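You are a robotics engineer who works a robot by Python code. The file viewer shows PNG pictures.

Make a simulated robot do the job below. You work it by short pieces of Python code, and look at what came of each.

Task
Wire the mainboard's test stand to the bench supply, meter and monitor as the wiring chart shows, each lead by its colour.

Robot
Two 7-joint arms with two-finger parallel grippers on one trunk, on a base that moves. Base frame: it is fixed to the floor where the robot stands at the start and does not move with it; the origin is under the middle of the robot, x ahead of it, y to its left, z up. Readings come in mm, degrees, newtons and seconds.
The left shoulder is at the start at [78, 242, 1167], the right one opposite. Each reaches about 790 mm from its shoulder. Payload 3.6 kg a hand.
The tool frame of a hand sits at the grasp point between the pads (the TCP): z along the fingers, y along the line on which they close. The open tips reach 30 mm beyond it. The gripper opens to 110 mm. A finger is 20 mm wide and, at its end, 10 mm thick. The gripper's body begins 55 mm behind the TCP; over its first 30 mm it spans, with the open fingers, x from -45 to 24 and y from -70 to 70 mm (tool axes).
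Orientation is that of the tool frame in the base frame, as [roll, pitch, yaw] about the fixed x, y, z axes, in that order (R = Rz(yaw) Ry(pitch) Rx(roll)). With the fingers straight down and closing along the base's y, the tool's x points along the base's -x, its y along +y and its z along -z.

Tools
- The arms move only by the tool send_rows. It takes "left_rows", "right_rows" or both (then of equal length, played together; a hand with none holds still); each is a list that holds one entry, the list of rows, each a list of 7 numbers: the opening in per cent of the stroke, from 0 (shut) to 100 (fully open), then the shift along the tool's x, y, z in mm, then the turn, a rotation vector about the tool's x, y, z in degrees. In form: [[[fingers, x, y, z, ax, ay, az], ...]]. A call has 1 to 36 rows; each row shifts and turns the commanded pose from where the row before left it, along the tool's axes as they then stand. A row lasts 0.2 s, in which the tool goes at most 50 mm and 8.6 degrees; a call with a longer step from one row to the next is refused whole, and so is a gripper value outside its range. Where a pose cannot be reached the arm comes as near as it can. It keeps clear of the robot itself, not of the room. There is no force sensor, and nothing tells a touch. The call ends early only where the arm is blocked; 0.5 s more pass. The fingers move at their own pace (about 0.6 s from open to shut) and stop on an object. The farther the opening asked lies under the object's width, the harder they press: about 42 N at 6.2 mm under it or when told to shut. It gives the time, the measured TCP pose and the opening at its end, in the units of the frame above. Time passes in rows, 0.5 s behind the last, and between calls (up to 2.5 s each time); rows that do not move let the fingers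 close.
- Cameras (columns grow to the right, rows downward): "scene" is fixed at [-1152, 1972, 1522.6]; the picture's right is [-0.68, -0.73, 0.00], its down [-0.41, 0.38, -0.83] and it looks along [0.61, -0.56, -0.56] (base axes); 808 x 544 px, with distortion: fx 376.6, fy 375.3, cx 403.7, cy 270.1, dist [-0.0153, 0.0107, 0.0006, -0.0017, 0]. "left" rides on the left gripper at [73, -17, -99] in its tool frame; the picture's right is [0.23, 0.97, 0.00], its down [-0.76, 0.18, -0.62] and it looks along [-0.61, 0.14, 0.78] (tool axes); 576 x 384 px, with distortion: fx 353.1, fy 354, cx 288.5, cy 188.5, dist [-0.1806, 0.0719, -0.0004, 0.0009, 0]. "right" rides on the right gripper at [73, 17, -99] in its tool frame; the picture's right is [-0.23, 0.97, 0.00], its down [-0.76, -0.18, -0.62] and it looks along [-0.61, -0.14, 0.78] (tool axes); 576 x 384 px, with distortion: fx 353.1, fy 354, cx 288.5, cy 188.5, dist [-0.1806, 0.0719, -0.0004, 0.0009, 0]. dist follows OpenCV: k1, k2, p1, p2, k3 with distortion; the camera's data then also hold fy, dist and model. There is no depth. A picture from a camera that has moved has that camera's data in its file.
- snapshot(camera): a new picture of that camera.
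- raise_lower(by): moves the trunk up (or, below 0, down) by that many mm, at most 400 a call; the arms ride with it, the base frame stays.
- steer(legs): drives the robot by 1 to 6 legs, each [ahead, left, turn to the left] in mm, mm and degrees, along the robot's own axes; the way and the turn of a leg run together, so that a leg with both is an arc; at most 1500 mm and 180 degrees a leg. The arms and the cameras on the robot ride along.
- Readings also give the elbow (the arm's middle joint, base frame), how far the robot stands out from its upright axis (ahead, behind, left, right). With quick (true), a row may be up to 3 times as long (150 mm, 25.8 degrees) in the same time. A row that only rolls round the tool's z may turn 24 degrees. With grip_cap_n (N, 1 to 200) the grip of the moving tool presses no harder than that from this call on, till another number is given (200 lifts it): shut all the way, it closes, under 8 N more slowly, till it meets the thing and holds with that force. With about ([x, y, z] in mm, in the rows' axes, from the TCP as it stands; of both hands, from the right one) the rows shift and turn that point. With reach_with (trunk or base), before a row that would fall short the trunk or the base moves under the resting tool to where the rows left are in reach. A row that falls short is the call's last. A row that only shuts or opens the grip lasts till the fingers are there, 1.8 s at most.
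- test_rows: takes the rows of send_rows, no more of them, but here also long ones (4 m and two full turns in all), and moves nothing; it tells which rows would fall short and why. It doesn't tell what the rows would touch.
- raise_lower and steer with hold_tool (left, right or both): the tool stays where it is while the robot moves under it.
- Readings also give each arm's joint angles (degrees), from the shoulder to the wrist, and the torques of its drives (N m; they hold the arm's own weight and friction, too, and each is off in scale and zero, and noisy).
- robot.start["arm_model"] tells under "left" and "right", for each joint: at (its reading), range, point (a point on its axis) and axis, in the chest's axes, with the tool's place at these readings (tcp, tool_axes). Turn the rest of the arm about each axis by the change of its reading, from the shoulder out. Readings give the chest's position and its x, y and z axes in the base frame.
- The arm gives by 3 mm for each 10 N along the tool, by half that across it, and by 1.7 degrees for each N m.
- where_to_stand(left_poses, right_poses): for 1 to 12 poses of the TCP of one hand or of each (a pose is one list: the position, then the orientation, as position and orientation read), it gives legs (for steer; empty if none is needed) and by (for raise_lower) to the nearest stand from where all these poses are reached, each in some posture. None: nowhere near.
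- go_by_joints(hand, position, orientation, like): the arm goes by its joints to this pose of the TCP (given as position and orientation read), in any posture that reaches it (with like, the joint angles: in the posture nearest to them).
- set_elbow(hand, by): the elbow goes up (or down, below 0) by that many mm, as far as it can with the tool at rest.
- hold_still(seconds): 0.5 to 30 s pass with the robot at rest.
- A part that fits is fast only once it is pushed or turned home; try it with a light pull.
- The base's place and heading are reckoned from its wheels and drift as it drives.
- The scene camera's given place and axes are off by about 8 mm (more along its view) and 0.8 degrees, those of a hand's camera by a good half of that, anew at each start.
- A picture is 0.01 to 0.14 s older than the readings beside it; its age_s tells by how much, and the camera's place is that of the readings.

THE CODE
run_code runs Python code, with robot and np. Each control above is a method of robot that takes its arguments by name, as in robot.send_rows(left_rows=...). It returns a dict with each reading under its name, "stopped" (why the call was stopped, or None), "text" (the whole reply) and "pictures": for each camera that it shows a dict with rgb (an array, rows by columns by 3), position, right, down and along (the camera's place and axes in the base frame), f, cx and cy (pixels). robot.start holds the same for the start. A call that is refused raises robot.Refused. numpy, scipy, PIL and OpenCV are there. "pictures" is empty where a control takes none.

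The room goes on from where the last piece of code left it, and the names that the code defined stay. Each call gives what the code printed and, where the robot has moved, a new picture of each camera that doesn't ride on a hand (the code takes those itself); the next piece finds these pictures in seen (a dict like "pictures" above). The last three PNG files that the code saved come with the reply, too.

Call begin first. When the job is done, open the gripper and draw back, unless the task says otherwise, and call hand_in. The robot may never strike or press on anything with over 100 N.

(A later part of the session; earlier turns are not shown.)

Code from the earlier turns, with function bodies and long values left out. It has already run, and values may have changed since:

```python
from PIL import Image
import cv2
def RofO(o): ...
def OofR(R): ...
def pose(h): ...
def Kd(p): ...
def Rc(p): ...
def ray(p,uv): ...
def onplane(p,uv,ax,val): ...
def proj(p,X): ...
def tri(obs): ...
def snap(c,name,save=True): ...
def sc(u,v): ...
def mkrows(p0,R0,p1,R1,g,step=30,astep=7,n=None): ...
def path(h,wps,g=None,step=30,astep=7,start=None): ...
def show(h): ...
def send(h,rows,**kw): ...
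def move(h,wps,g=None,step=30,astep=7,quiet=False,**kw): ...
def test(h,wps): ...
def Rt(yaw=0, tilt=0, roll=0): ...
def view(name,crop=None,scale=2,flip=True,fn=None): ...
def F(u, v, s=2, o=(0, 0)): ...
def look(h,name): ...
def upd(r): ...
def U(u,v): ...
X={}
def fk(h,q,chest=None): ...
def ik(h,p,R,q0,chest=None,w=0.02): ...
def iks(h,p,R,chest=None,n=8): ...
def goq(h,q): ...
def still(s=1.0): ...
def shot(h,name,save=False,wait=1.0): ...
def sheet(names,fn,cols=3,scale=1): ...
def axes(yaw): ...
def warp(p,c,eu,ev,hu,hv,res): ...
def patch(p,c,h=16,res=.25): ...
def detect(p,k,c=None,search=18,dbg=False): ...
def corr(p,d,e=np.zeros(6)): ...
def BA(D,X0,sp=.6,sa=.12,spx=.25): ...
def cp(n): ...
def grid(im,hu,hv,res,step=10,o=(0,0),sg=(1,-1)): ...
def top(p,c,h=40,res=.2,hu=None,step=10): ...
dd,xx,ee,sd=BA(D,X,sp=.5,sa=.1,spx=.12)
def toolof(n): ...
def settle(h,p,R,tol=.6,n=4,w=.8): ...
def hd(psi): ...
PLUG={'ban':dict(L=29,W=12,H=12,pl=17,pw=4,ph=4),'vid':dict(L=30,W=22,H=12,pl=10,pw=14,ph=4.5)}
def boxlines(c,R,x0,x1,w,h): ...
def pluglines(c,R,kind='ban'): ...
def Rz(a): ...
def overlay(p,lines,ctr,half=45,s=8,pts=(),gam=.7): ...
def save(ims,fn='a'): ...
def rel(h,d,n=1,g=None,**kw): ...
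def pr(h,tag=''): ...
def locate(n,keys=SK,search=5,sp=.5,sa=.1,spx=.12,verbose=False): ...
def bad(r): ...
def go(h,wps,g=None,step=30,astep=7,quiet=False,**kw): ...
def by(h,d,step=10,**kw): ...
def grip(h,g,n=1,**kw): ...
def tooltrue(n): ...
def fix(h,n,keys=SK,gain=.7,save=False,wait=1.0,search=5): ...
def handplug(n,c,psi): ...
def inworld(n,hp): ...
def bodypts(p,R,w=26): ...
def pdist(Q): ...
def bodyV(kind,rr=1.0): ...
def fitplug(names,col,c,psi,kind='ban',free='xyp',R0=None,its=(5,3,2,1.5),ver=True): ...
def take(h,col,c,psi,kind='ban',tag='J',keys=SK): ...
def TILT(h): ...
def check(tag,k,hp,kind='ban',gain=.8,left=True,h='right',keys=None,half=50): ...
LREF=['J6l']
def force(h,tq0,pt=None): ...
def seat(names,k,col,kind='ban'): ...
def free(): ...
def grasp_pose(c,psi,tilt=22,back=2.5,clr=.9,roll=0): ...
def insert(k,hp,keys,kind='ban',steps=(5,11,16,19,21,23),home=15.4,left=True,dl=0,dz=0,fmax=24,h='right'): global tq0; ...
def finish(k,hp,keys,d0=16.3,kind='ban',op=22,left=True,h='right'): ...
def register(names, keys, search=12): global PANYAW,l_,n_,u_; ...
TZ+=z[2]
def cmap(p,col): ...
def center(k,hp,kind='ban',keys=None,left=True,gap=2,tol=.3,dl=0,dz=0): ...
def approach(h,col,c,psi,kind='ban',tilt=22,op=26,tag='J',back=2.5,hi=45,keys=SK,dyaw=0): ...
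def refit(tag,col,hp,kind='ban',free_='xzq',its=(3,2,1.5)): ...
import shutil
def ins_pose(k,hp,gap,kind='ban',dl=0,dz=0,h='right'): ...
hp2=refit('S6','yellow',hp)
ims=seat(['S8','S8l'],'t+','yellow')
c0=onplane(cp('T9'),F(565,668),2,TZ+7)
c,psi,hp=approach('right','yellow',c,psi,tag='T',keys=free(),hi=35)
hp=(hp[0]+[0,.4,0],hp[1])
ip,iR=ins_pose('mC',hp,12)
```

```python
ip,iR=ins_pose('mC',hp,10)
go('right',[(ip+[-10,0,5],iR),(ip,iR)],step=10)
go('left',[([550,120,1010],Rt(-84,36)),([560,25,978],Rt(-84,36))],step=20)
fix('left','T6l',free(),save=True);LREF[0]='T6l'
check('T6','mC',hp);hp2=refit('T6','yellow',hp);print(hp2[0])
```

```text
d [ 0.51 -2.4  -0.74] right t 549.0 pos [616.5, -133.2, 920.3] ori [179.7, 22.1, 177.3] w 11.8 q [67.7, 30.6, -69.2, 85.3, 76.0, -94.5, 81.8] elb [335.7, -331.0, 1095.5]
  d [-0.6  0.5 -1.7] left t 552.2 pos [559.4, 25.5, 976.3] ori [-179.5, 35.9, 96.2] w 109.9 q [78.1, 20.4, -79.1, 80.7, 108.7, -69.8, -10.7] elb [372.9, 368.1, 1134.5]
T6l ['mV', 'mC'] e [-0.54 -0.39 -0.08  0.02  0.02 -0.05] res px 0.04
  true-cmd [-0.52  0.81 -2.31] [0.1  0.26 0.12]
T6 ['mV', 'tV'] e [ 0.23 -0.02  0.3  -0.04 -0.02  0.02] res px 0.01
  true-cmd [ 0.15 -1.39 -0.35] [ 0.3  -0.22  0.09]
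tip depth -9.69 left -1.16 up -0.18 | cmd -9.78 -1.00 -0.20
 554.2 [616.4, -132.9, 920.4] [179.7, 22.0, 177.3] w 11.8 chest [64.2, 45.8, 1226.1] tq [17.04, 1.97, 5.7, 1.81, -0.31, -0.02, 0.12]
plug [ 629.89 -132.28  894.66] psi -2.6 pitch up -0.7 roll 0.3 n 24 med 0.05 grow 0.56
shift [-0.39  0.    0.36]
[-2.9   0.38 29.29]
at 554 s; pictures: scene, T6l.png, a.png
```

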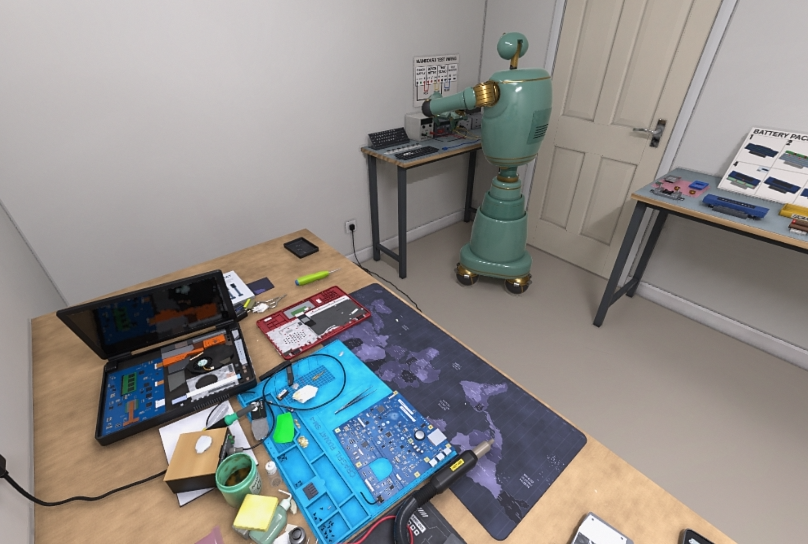

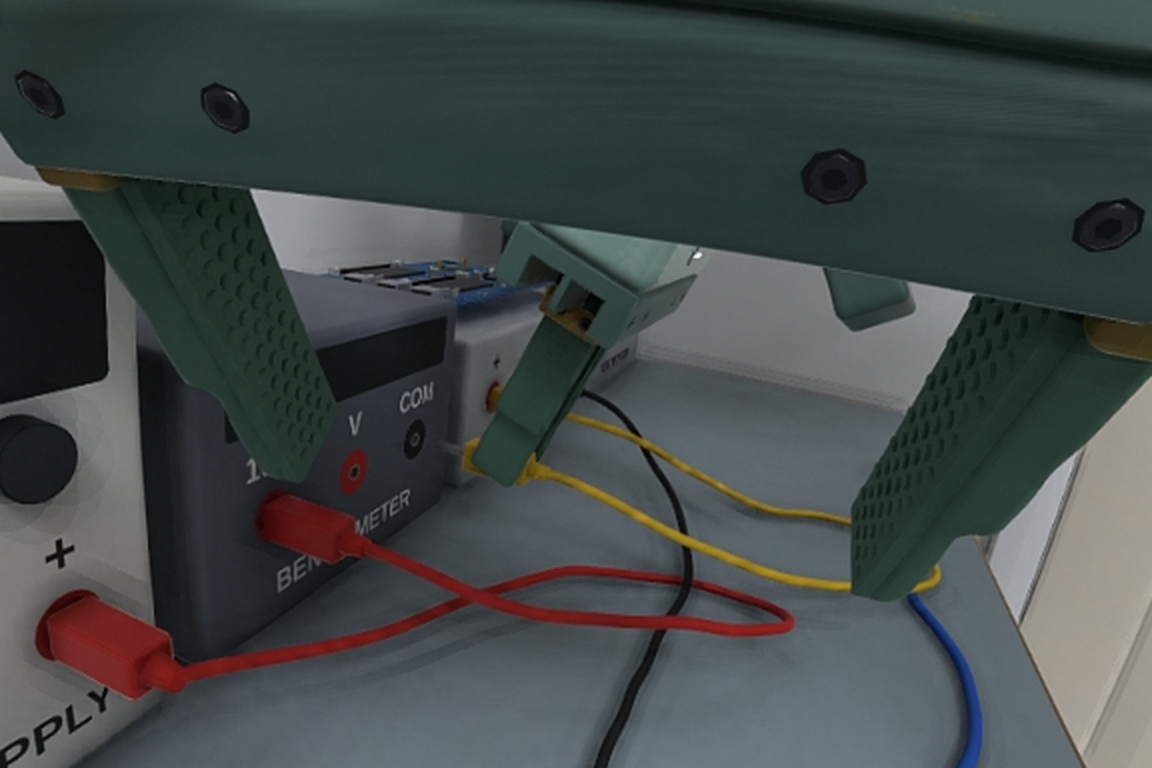

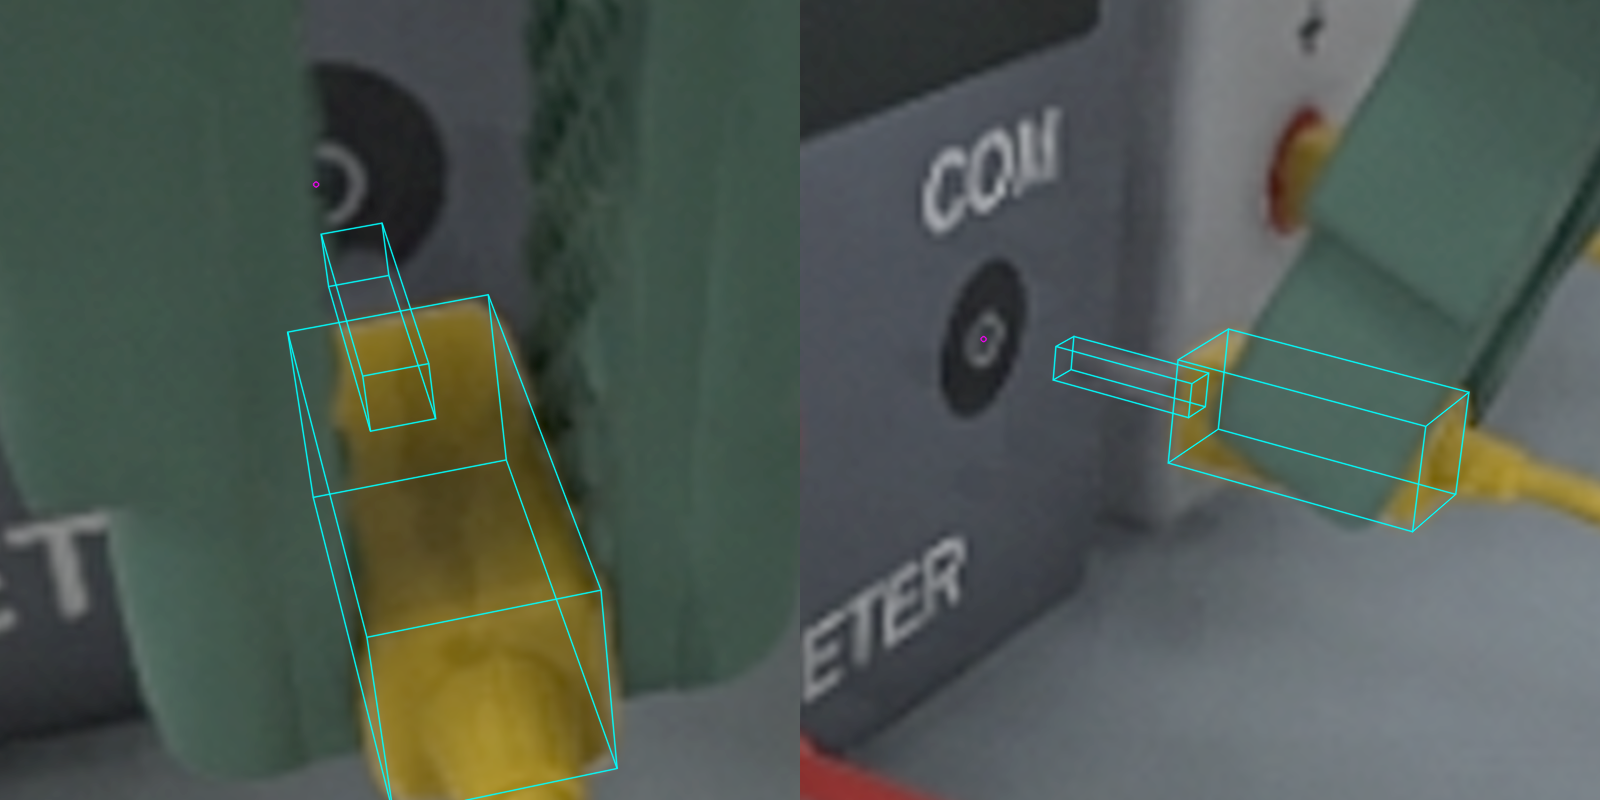

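```python
hp=(hp2[0]+Rt(0,22).T@[0,-.05,.05],hp2[1])
center('mC',hp,tol=.4);shutil.copy('a.png','b.png')
r=insert('mC',hp,None)
```

```text
CE ['mV'] e [-0.12  0.44 -0.1   0.01  0.01  0.02] res px 0.0
  true-cmd [-0.68  0.54 -0.11] [-0.01  0.52 -0.05]
tip depth -2.94 left 0.45 up -0.52 | cmd -2.57 0.19 -0.46
 556.6 [623.7, -131.5, 921.7] [-179.9, 22.5, 177.5] w 11.8 chest [64.2, 45.8, 1226.1] tq [17.42, 2.02, 5.71, 1.72, -0.28, -0.03, 0.11]
CE ['mV'] e [-0.05  0.06 -0.07  0.    0.    0.  ] res px 0.0
  true-cmd [-0.26  0.47 -0.27] [-0.06 -0.06  0.06]
tip depth -2.26 left 0.48 up -0.22 | cmd -2.13 0.22 -0.11
 558.0 [624.2, -131.5, 922.0] [-179.9, 22.5, 177.5] w 11.8 chest [64.2, 45.8, 1226.1] tq [17.42, 1.82, 5.74, 1.74, -0.27, -0.01, 0.13]
CE ['mV'] e [ 0.35  0.19  0.68  0.01 -0.04  0.01] res px 0.01
  true-cmd [ 0.15  0.91 -0.56] [-0.02 -0.01  0.14]
tip depth -1.89 left 1.02 up -0.55 | cmd -1.95 0.47 -0.27
 559.7 [623.9, -131.1, 920.0] [-179.9, 22.5, 177.5] w 11.8 chest [64.2, 45.8, 1226.1] tq [17.4, 2.0, 5.6, 1.88, -0.27, -0.01, 0.12]
CE ['mV'] e [ 0.22 -0.01  0.38  0.   -0.02 -0.  ] res px 0.0
  true-cmd [0.19 0.83 0.18] [-0.06  0.04  0.13]
tip depth -1.87 left 0.91 up 0.15 | cmd -1.93 0.42 0.08
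 561.1 [625.1, -130.6, 921.8] [-179.9, 22.5, 177.5] w 11.8 chest [64.2, 45.8, 1226.1] tq [17.39, 1.91, 5.7, 1.74, -0.29, -0.03, 0.13]
IN0 ['mV'] e [-0.16  0.27 -0.2   0.01  0.01  0.01] res px 0.0
  true-cmd [-0.26 -0.11  0.14] [ 0.08 -0.13 -0.02]
tip depth 4.80 left -0.11 up 0.24 | cmd 5.00 0.00 0.00
 564.1 [630.4, -132.1, 920.7] [-180.0, 22.5, 177.3] w 11.8 chest [64.2, 45.7, 1226.1] tq [20.91, 1.5, 7.32, 2.1, -0.99, 0.17, 0.11]
F [3.22 0.56 3.8 ]
IN1 ['mV'] e [-0.19  0.13 -0.26  0.    0.02  0.01] res px 0.0
  true-cmd [-1.15  0.01 -0.01] [ 0.08 -0.2  -0.14]
tip depth 9.94 left -0.11 up 0.14 | cmd 11.00 -0.00 0.00
 566.6 [636.0, -131.8, 921.2] [-179.9, 22.7, 177.2] w 11.8 chest [63.8, 45.6, 1226.1] tq [20.73, 1.34, 7.09, 1.91, -1.02, 0.4, 0.1]
F [5.04 1.14 2.34]
IN2 ['mV'] e [-0.1   0.25 -0.09  0.01  0.01  0.01] res px 0.0
  true-cmd [-2.53 -0.01 -0.07] [ 0.1  -0.07  0.02]
tip depth 13.50 left -0.06 up -0.01 | cmd 16.00 -0.00 0.00
 568.8 [639.0, -131.9, 921.7] [-179.9, 22.5, 177.4] w 11.8 chest [63.7, 44.8, 1226.2] tq [21.79, 2.32, 7.51, 1.28, -1.62, 0.36, 0.13]
F [ 8.   -0.05  2.42]
IN3 ['mV'] e [-0.15  1.01  0.01  0.02  0.    0.03] res px 0.01
  true-cmd [-3.15  0.05  0.63] [-0.08  0.24 -0.05]
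tip depth 15.74 left -0.18 up 0.44 | cmd 19.00 -0.00 0.00
 570.7 [642.7, -132.7, 921.4] [-179.7, 22.3, 177.5] w 11.8 chest [63.5, 44.6, 1226.2] tq [23.35, 1.56, 8.08, 1.57, -1.79, 0.69, 0.1]
F [10.11  1.11  3.65]
IN4 ['mV'] e [ 0.41  0.07  0.66  0.01 -0.03 -0.  ] res px 0.01
  true-cmd [-5.14  0.11  0.71] [-0.02  0.37 -0.03]
tip depth 15.70 left -0.17 up 0.42 | cmd 21.00 -0.00 0.00
 572.1 [642.8, -132.7, 921.5] [-179.8, 22.0, 177.4] w 11.8 chest [62.8, 44.7, 1226.2] tq [25.14, 2.18, 9.01, 1.03, -2.59, 0.89, 0.08]
F [15.15  0.64  3.93]
HOME
at 572 s; pictures: scene, b.png, a.png
```

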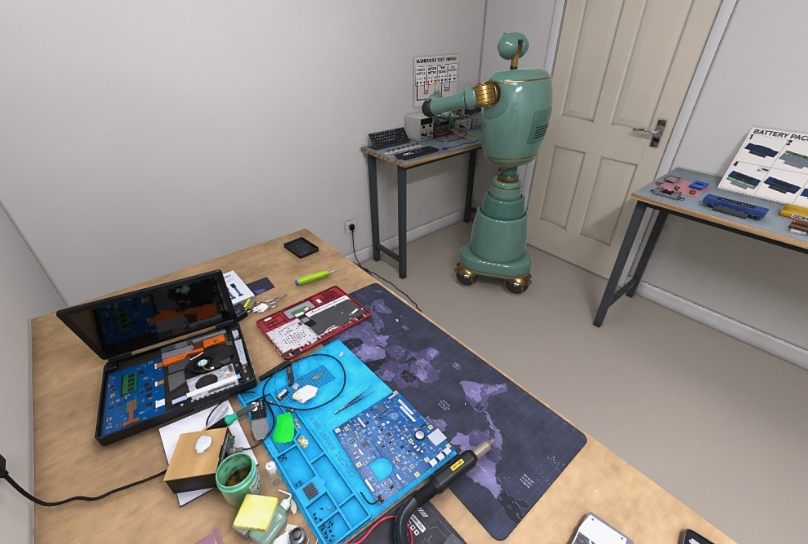

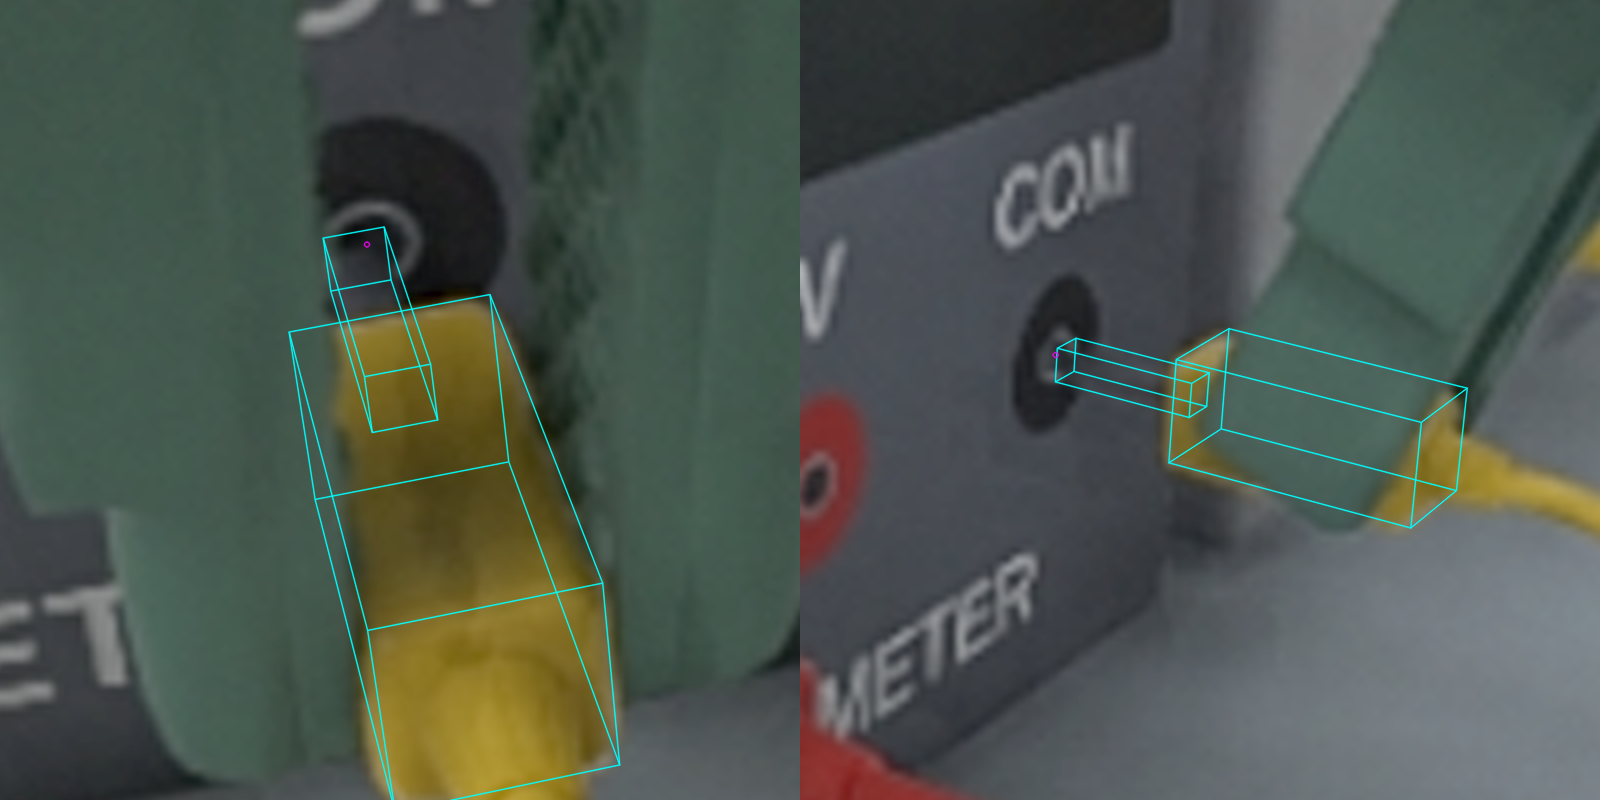

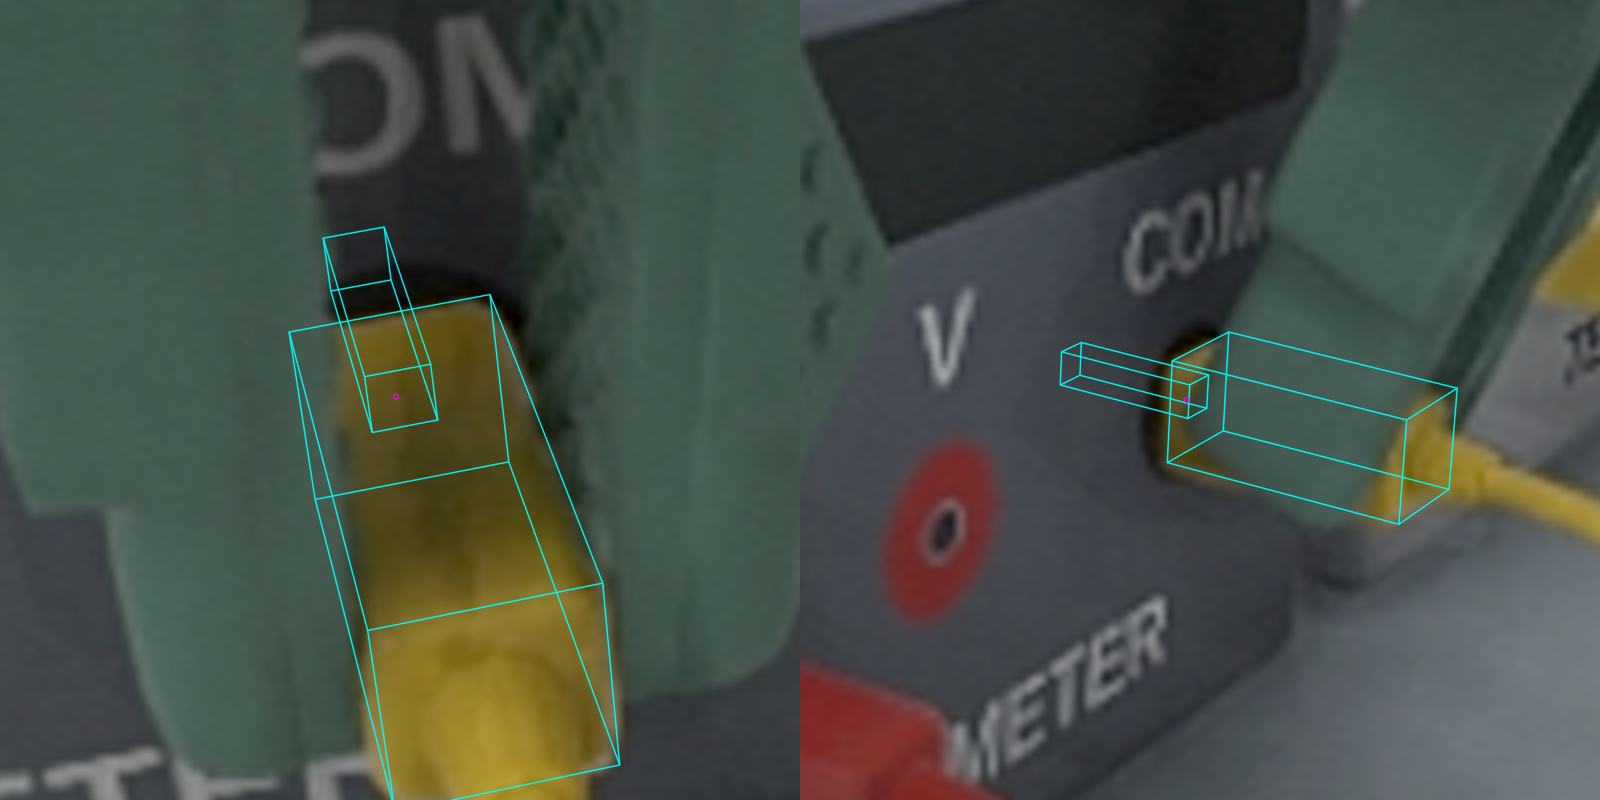

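```python
finish('mC',hp,None,d0=15.8)
fix('right','T8',free());fix('left','T8l',free(),wait=0)
save(seat(['T8','T8l'],'mC','yellow'),'b')
go('left',[([550,120,1030],Rt(-84,36)),([500,260,1060],Rt(-86,30))],step=25)
go('right',[([520,-200,1040],Rt(0,10)),([440,-260,1060],Rt(5,-12))],g=100);fix('right','U0',free(),save=True);fix('left','U0l',free(),save=True,wait=0)
```

```text
FI1 ['mV'] e [ 0.05 -0.48 -0.05 -0.01  0.   -0.02] res px 0.0
  true-cmd [ 2.15  0.04 -0.59] [-0.02 -0.62 -0.14]
tip depth 16.63 left 0.03 up -0.10 | cmd 14.20 0.00 0.00
 574.7 [642.3, -132.7, 920.9] [-179.9, 23.0, 177.4] w 11.8 chest [65.2, 44.6, 1225.2] tq [18.28, 1.32, 5.76, 2.65, 0.07, -0.02, 0.12]
F [-3.19  0.58  2.77]
FI3 ['mV'] e [ 0.25 -0.85  0.17 -0.02 -0.01 -0.03] res px 0.01
  true-cmd [ 0.01  0.23 -0.09] [-0.18 -0.14 -0.18]
tip depth 16.46 left 0.00 up 0.03 | cmd 16.40 0.00 0.00
 577.0 [642.5, -132.6, 921.2] [-179.9, 22.5, 177.3] w 11.8 chest [65.4, 44.7, 1226.7] tq [21.28, 0.93, 7.11, 2.41, -0.86, 0.53, 0.08]
F [4.12 1.68 3.59]
grip 23.6
  d [-2.5  -1.86  0.61] right t 580.2 pos [592.1, -131.6, 968.4] ori [179.7, 22.9, 177.1] w 23.6 q [70.6, 34.1, -68.3, 95.6, 82.3, -103.4, 90.4] elb [335.6, -350.5, 1113.8]
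T8 ['mV', 'tV'] e [ 1.11  0.39 -0.59  0.07 -0.01  0.05] res px 0.02
  true-cmd [-1.56 -0.33  0.25] [ 0.39 -0.48 -0.06]
T8l ['mV'] e [-0.04  0.05 -0.14  0.01  0.01 -0.  ] res px 0.0
  true-cmd [-0.46  0.19 -0.68] [0.09 0.09 0.04]
plug [ 656.04 -132.09  894.75] psi -2.7 pitch up 0.0 roll 0.0 n 118 med 0.21 grow 0.97
mC gap 0.96 left 0.18 up 0.16
  d [-2.3  0.7  2.6] left t 583.9 pos [497.7, 260.7, 1062.6] ori [180.0, 30.1, 93.6] w 109.9 q [84.2, 58.6, -73.7, 104.7, 131.2, -88.6, -16.7] elb [273.9, 536.1, 1194.9]
  d [2.4 1.4 2.1] right t 586.2 pos [442.4, -258.6, 1062.1] ori [-179.8, -11.9, -175.1] w 109.7 q [91.3, 58.7, -79.1, 107.4, 147.4, -134.1, 94.6] elb [268.2, -451.4, 1212.2]
  true-cmd [ 2.08  1.66 -0.21] [-0.26  0.16 -0.02]
U0l ['sE', 'mV', 'tV'] e [ 0.23 -0.16 -0.16  0.   -0.    0.05] res px 0.09
  true-cmd [-0.83  0.18  0.34] [-0.03  0.03 -0.18]
at 587 s; pictures: scene, b.png, U0.png, U0l.png
```

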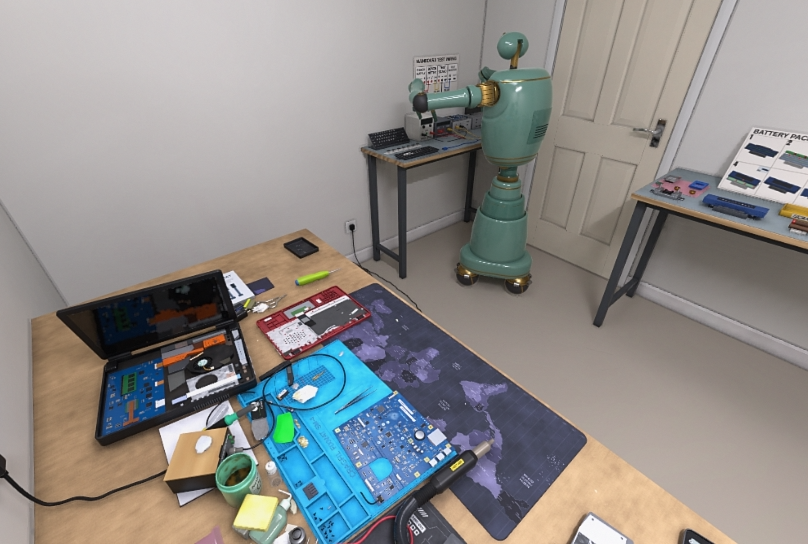

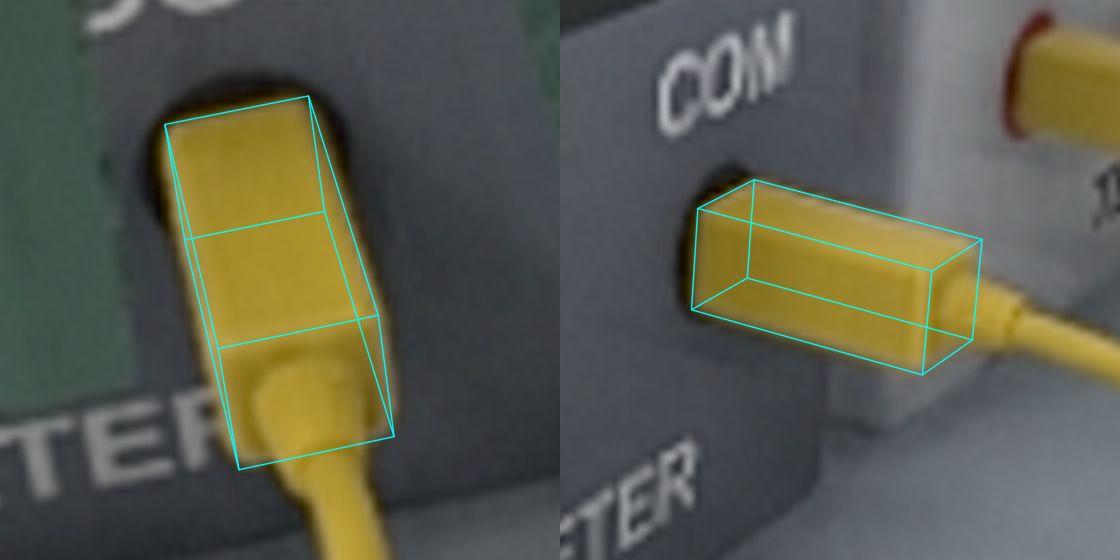

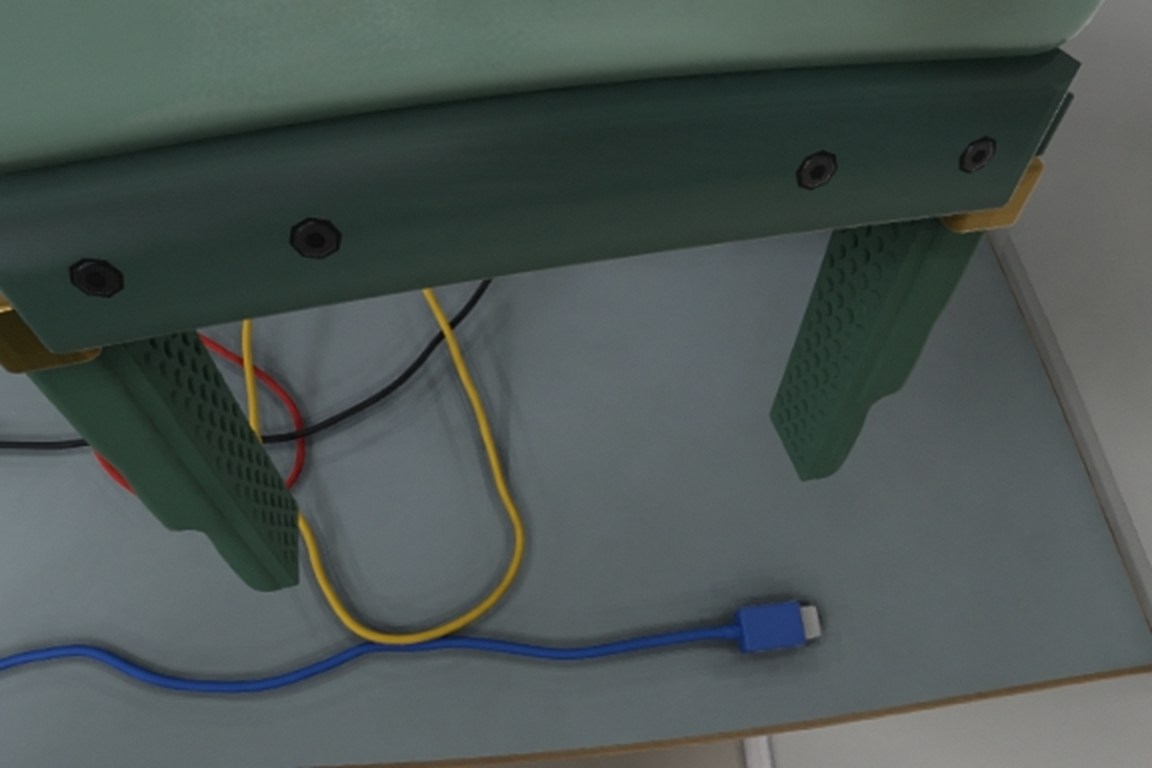

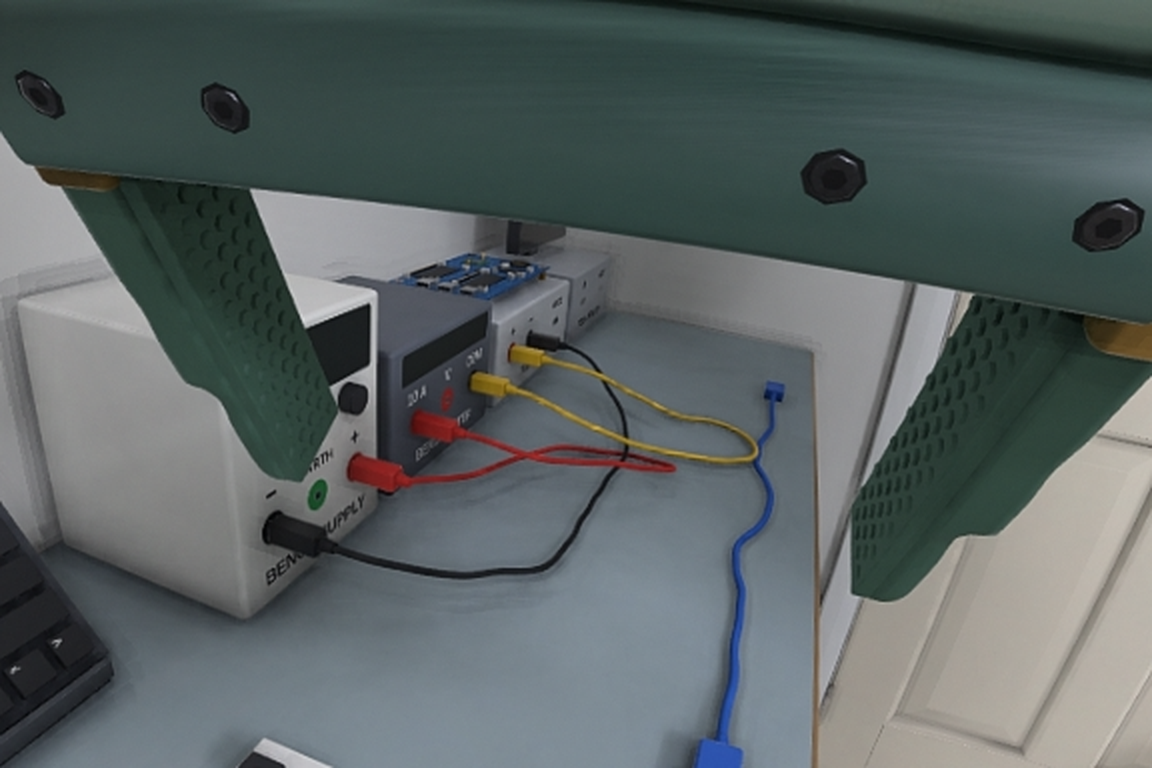

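```python
cb=onplane(cp('U0'),F(770,625),2,TZ+9);print(cb)
go('right',[([400,-370,960],Rt(0,-5))]);fix('right','U1',free())
go('right',[([395,-390,940],Rt(40,10))]);fix('right','U2',free())
go('right',[([412,-350,945],Rt(-88,22))],g=40);fix('right','U3',free(),save=True)
cl=onplane(cp('K8l'),F(1000,700),2,TZ+8);print(cl)
go('left',[([450,200,1000],Rt(-90,15)),([440,175,945],Rt(-100,25))],step=20);fix('left','U4l',free())
ims=[overlay(cp(n),[],cb,half=55,s=5) for n in ['U1','U2','U3']]
ims2=[overlay(cp(n),[],cl,half=55,s=5) for n in ['K8l','U4l']]+[overlay(cp('D6'),[],X['tV'],half=22,s=12)[:528,:528]]
ims2[2]=cv2.resize(ims2[2],(550,550))
Image.fromarray(np.vstack([np.hstack(ims),np.hstack(ims2)])).save('a.png')
```

```text
[ 419.06 -360.73  859.6 ]
  d [ 1.5 -1.9  2.8] right t 588.9 pos [401.5, -371.9, 962.8] ori [-179.5, -5.0, -180.0] w 109.7 q [64.9, 79.3, -68.6, 111.9, 117.1, -106.2, 65.5] elb [161.5, -499.2, 1188.3]
  true-cmd [ 1.79 -2.95  1.67] [-0.38  0.05 -0.04]
  d [-2.2  1.3  0.6] right t 591.7 pos [392.8, -388.7, 940.6] ori [-179.9, 9.9, -139.7] w 109.7 q [55.6, 90.2, -68.0, 116.3, 104.6, -74.7, 7.1] elb [109.8, -508.4, 1215.4]
  true-cmd [-2.76  2.3   0.35] [-0.16  0.08  0.15]
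  d [ 1.  -0.2  0.9] right t 598.6 pos [413.0, -350.2, 945.9] ori [-179.5, 21.3, 92.7] w 44.1 q [115.0, 61.5, -137.6, 117.7, 97.5, -91.2, 173.7] elb [243.4, -463.5, 1276.0]
  true-cmd [ 0.25 -0.2  -0.23] [0.3  0.33 0.19]
[445.24 150.03 858.6 ]
  d [0.2 1.3 2.1] left t 602.1 pos [440.2, 176.3, 947.1] ori [179.8, 25.1, 80.0] w 109.9 q [71.5, 47.9, -80.1, 111.3, 110.7, -80.7, -17.9] elb [294.7, 496.0, 1138.2]
  true-cmd [-0.47  1.69  0.9 ] [-0.09 -0.04  0.16]
at 603 s; pictures: scene, U3.png, a.png
```

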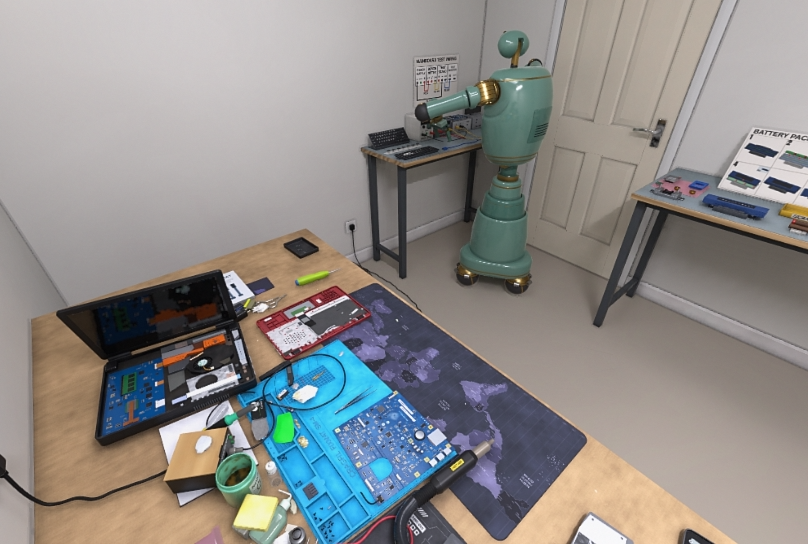

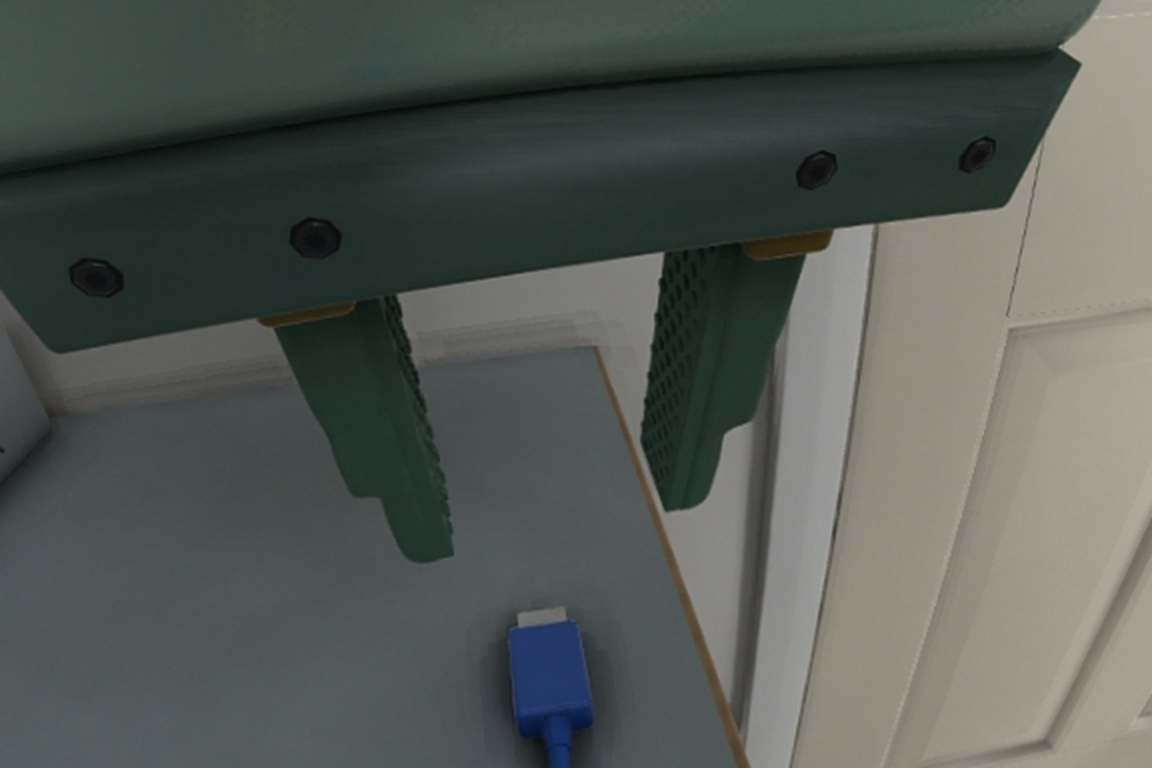

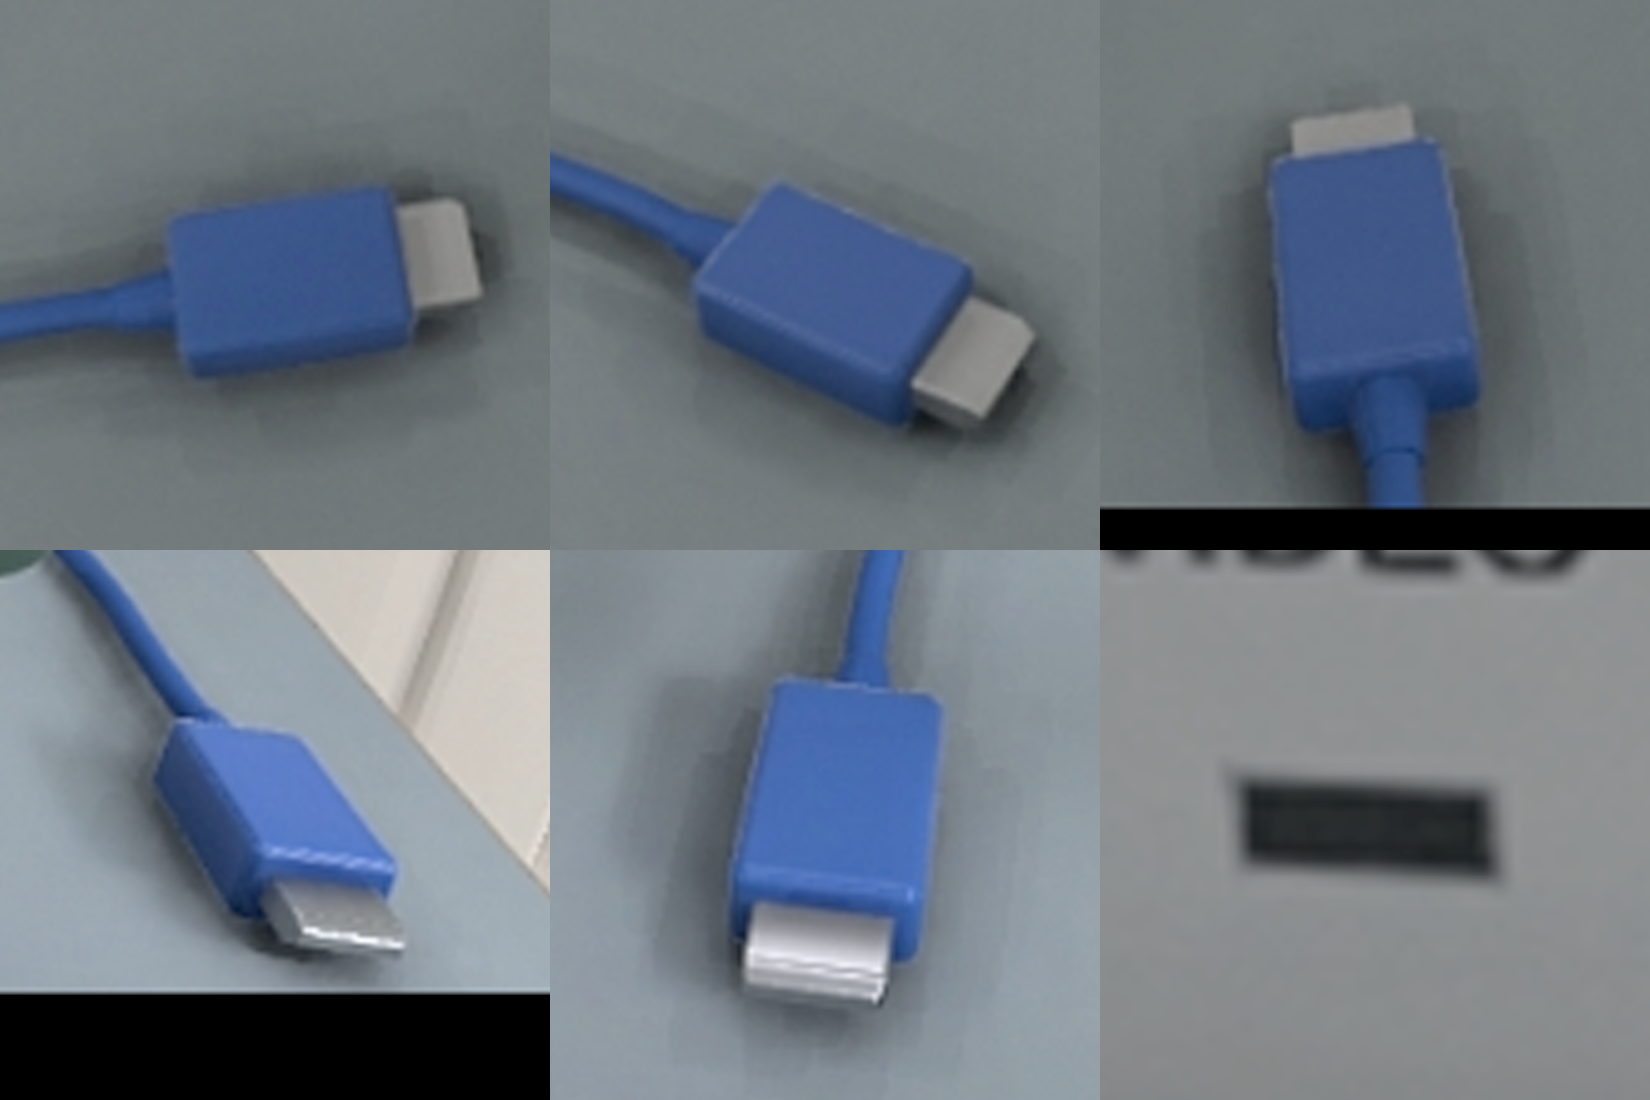

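```python
def vline(obs):
    A=[];b=[]
    for n,uv in obs:
        o,v=ray(cp(n),uv);nn=np.array([-v[1],v[0]]);nn/=np.linalg.norm(nn);A.append(nn);b.append(nn@o[:2])
    return np.linalg.lstsq(np.array(A),np.array(b),rcond=None)[0]
print('frame/door edge',vline([('U3',F(858,400)),('S9',F(1052,500)),('R9',F(1012,400)),('O2',F(990,300))]))
print('frame/wall edge',vline([('U3',F(772,450)),('S9',F(958,500)),('R9',F(932,400)),('O2',F(915,280))]))
best=[]
for L in [28,29,30,31]:
  for Wd in [20,21,22]:
    for H in [10,11,12]:
        PLUG['vid'].update(L=L,W=Wd,H=H)
        import io,contextlib
        buf=io.StringIO()
        with contextlib.redirect_stdout(buf):
            for n in ['U1','U2','U3']: fitplug([n],'blue',[419,-361,TZ+H/2],-91,'vid',its=(5,2))
        t=[l.split() for l in buf.getvalue().strip().split('\n')]
        best.append((sum(float(x[-3]) for x in t),L,Wd,H,[x[-1] for x in t]))
for b in sorted(best)[:8]: print(b)
```

```text
frame/door edge [ 177.48 -603.25]
frame/wall edge [ 229.55 -620.83]
(0.22999999999999998, 31, 21, 11, ['-1.35', '-1.39', '-1.68'])
(0.27, 28, 22, 12, ['-2.37', '-2.47', '-2.53'])
(0.27, 30, 20, 10, ['-0.34', '-0.22', '-0.49'])
(0.28, 28, 21, 10, ['-0.99', '-0.91', '-1.47'])
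(0.29, 28, 21, 11, ['-1.31', '-1.37', '-1.59'])
(0.3, 29, 20, 10, ['-0.2', '-0.23', '-0.5'])
(0.3, 29, 22, 11, ['-2.03', '-2.1', '-2.48'])
(0.3, 30, 20, 11, ['-0.61', '-0.69', '-0.78'])
at 603 s; pictures: none, as the robot has not moved
```

```python
best=[]
for L in [27,28,29,30]:
  for Wd in [18,19,20]:
    for H in [8,9,10,11]:
        PLUG['vid'].update(L=L,W=Wd,H=H)
        buf=io.StringIO()
        with contextlib.redirect_stdout(buf):
            for n in ['U1','U2','U3']: fitplug([n],'blue',[419,-361,TZ+H/2],-91,'vid',its=(5,2))
            fitplug(['U4l'],'blue',[445,150,TZ+H/2],88,'vid',its=(7,5,2))
        t=[l.split() for l in buf.getvalue().strip().split('\n')]
        best.append((round(sum(float(x[-3]) for x in t),2),L,Wd,H,[x[-1] for x in t]))
for b in sorted(best)[:10]: print(b)
_,L,Wd,H,_=sorted(best)[0];PLUG['vid'].update(L=L,W=Wd,H=H)
ims=[]
for n,c0,ps in [('U1',[419,-361],-91),('U2',[419,-361],-91),('U3',[419,-361],-91),('U4l',[445,150],88)]:
    c,psi,R=fitplug([n],'blue',c0+[TZ+H/2],ps,'vid',its=(7,5,2));ims.append(overlay(cp(n),pluglines(c,R,'vid'),c,half=50,s=7))
Image.fromarray(np.vstack([np.hstack(ims[:2]),np.hstack(ims[2:])])).save('a.png')
```

```text
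(0.3, 29, 19, 10, ['0.41', '0.48', '0.39', '1.19'])
(0.34, 27, 20, 8, ['0.37', '0.71', '-0.32', '0.5'])
(0.34, 27, 20, 9, ['0.05', '0.26', '-0.45', '0.33'])
(0.35, 27, 18, 11, ['0.89', '0.74', '1.24', '2.05'])
(0.35, 28, 18, 10, ['1.14', '1.18', '1.29', '2.14'])
(0.35, 28, 19, 11, ['0.18', '0.02', '0.35', '1.09'])
(0.35, 30, 20, 10, ['-0.34', '-0.22', '-0.49', '0.26'])
(0.36, 30, 19, 9, ['0.7', '0.95', '0.45', '1.29'])
(0.37, 27, 20, 10, ['-0.26', '-0.2', '-0.53', '0.24'])
(0.37, 30, 18, 11, ['0.79', '0.73', '1.17', '2.0'])
plug [ 419.31 -362.47  855.6 ] psi -92.9 pitch up 0.0 roll 0.0 n 83 med 0.06 grow 0.41
plug [ 418.38 -359.33  855.6 ] psi -92.5 pitch up 0.0 roll 0.0 n 88 med 0.11 grow 0.48
plug [ 419.33 -362.87  855.6 ] psi -92.4 pitch up 0.0 roll 0.0 n 96 med 0.07 grow 0.4
plug [443.09 145.5  855.6 ] psi 87.5 pitch up 0.0 roll 0.0 n 75 med 0.08 grow 1.19
at 603 s; pictures: a.png
```

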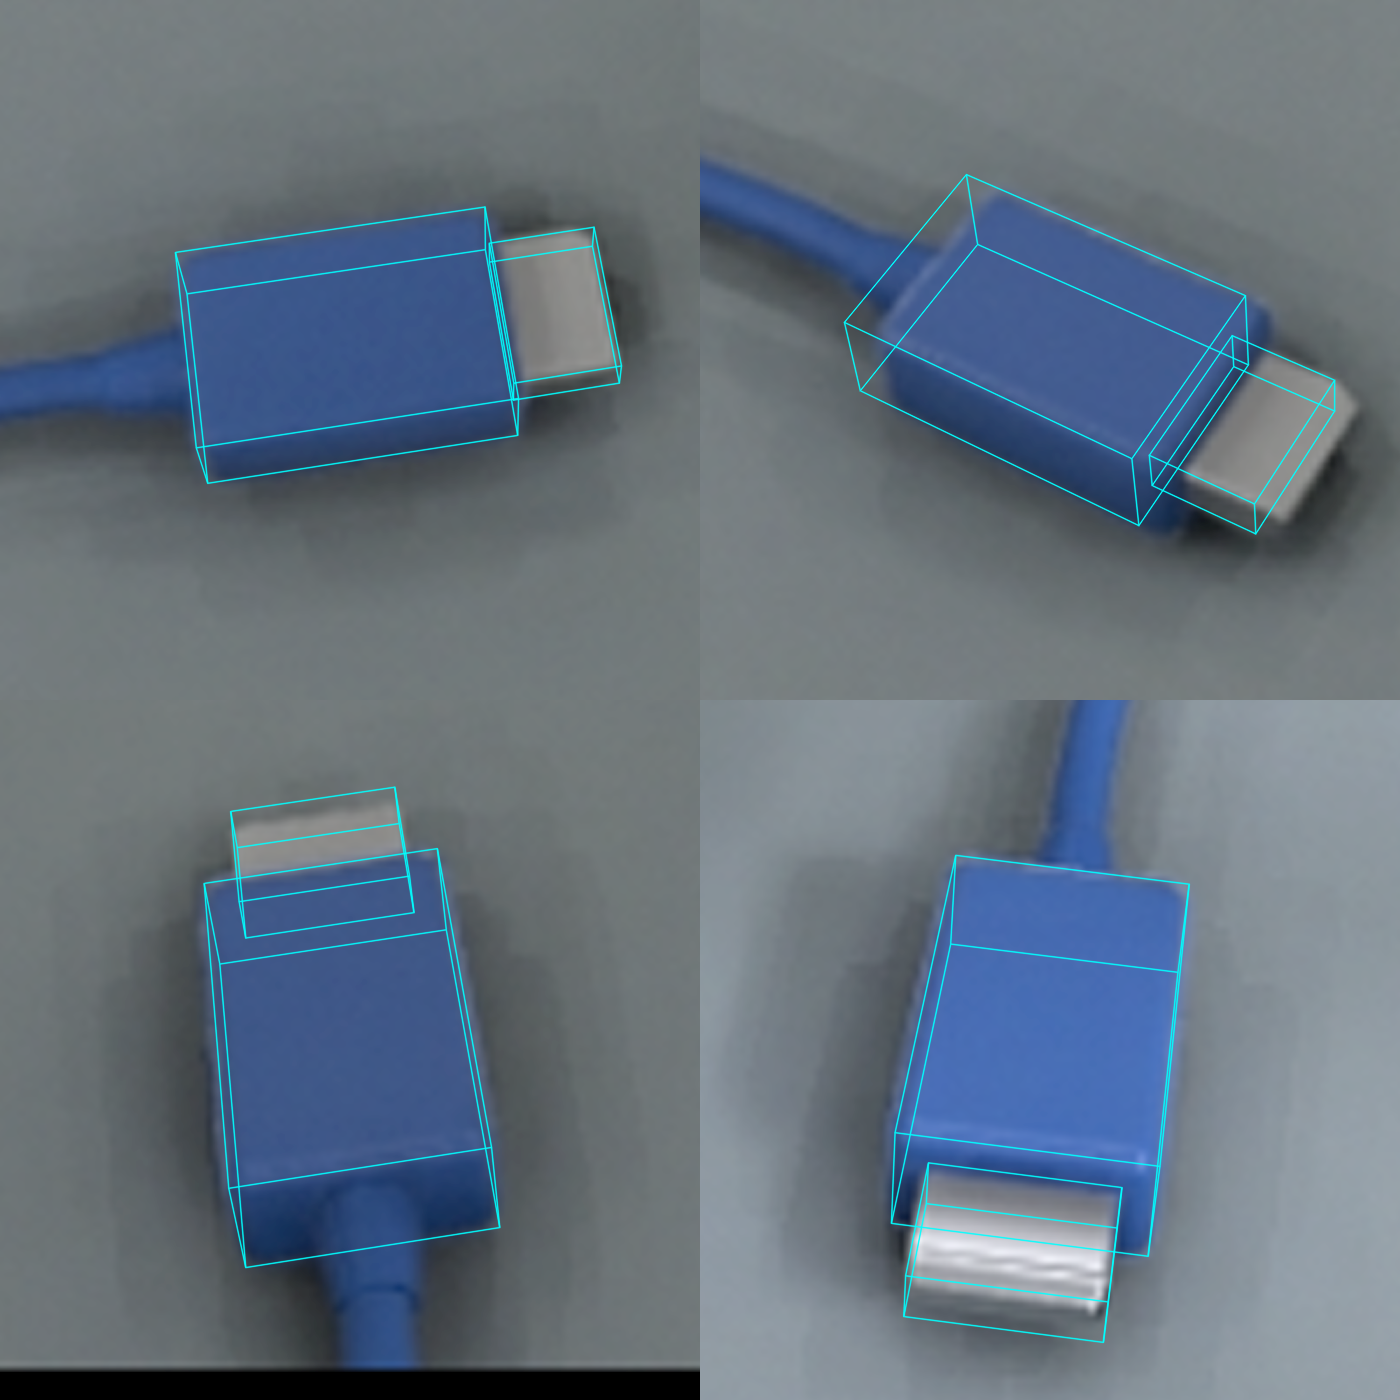

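```python
PLUG['vid'].update(L=29.4,W=19.5,H=10)
Xold={k:v for k,v in xx.items()}
o=[]
g0=Xold['IN']+np.array([-3.5,-76,0])
for n in ['D4','D6','C9','C11','D1','D5','C7']:
    d=detect(cp(n),'OUT',c=g0,search=10)
    if d: o.append((cp(n),d[0]));print(n,d[1],d[2]-Xold['IN'])
for k in ['IN','tV']:
    print(k,[detect(cp(n),k,c=Xold[k],search=3)[1] for n in ['D4','D6','D5','C9','C8'] if detect(cp(n),k,c=Xold[k],search=3)])
Xo,e=tri(o);print(Xo-Xold['IN'],e)
upd(robot.set_elbow(hand='right',by=-90));show('right')
upd(robot.set_elbow(hand='right',by=-70));show('right')
```

```text
D4 (np.float64(15.342160057379026), np.float64(5.9880482675176125)) [ -3.73 -80.99  -0.11]
D6 (np.float64(15.451454718260372), np.float64(5.93822110778046)) [ -3.71 -80.43  -0.  ]
IN [(np.float64(15.260189190764738), np.float64(5.919536217737709))]
tV [(np.float64(15.699028685432635), np.float64(6.029015717153874)), (np.float64(15.561859401339673), np.float64(5.985084394472063)), (np.float64(15.639437125723088), np.float64(6.0362665812029555)), (np.float64(15.563169796043919), np.float64(5.880090883921071)), (np.float64(15.484297902736886), np.float64(5.839103702939626))]
[ -4.25 -80.34   0.17] [0.21 0.21]
  ! right hand out of reach, approached as far as the arm can: row 1
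right t 604.1 pos [412.9, -349.8, 946.1] ori [-179.7, 21.9, 92.3] w 44.1 q [124.2, 57.5, -147.8, 119.0, 98.5, -85.5, 173.6] elb [252.6, -450.1, 1295.7]
  ! right hand out of reach, approached as far as the arm can: row 1
right t 605.1 pos [412.9, -349.7, 946.1] ori [-179.7, 21.9, 92.3] w 44.1 q [124.2, 57.5, -147.8, 119.0, 98.5, -85.5, 173.6] elb [252.6, -450.1, 1295.7]
at 605 s; pictures: scene
```

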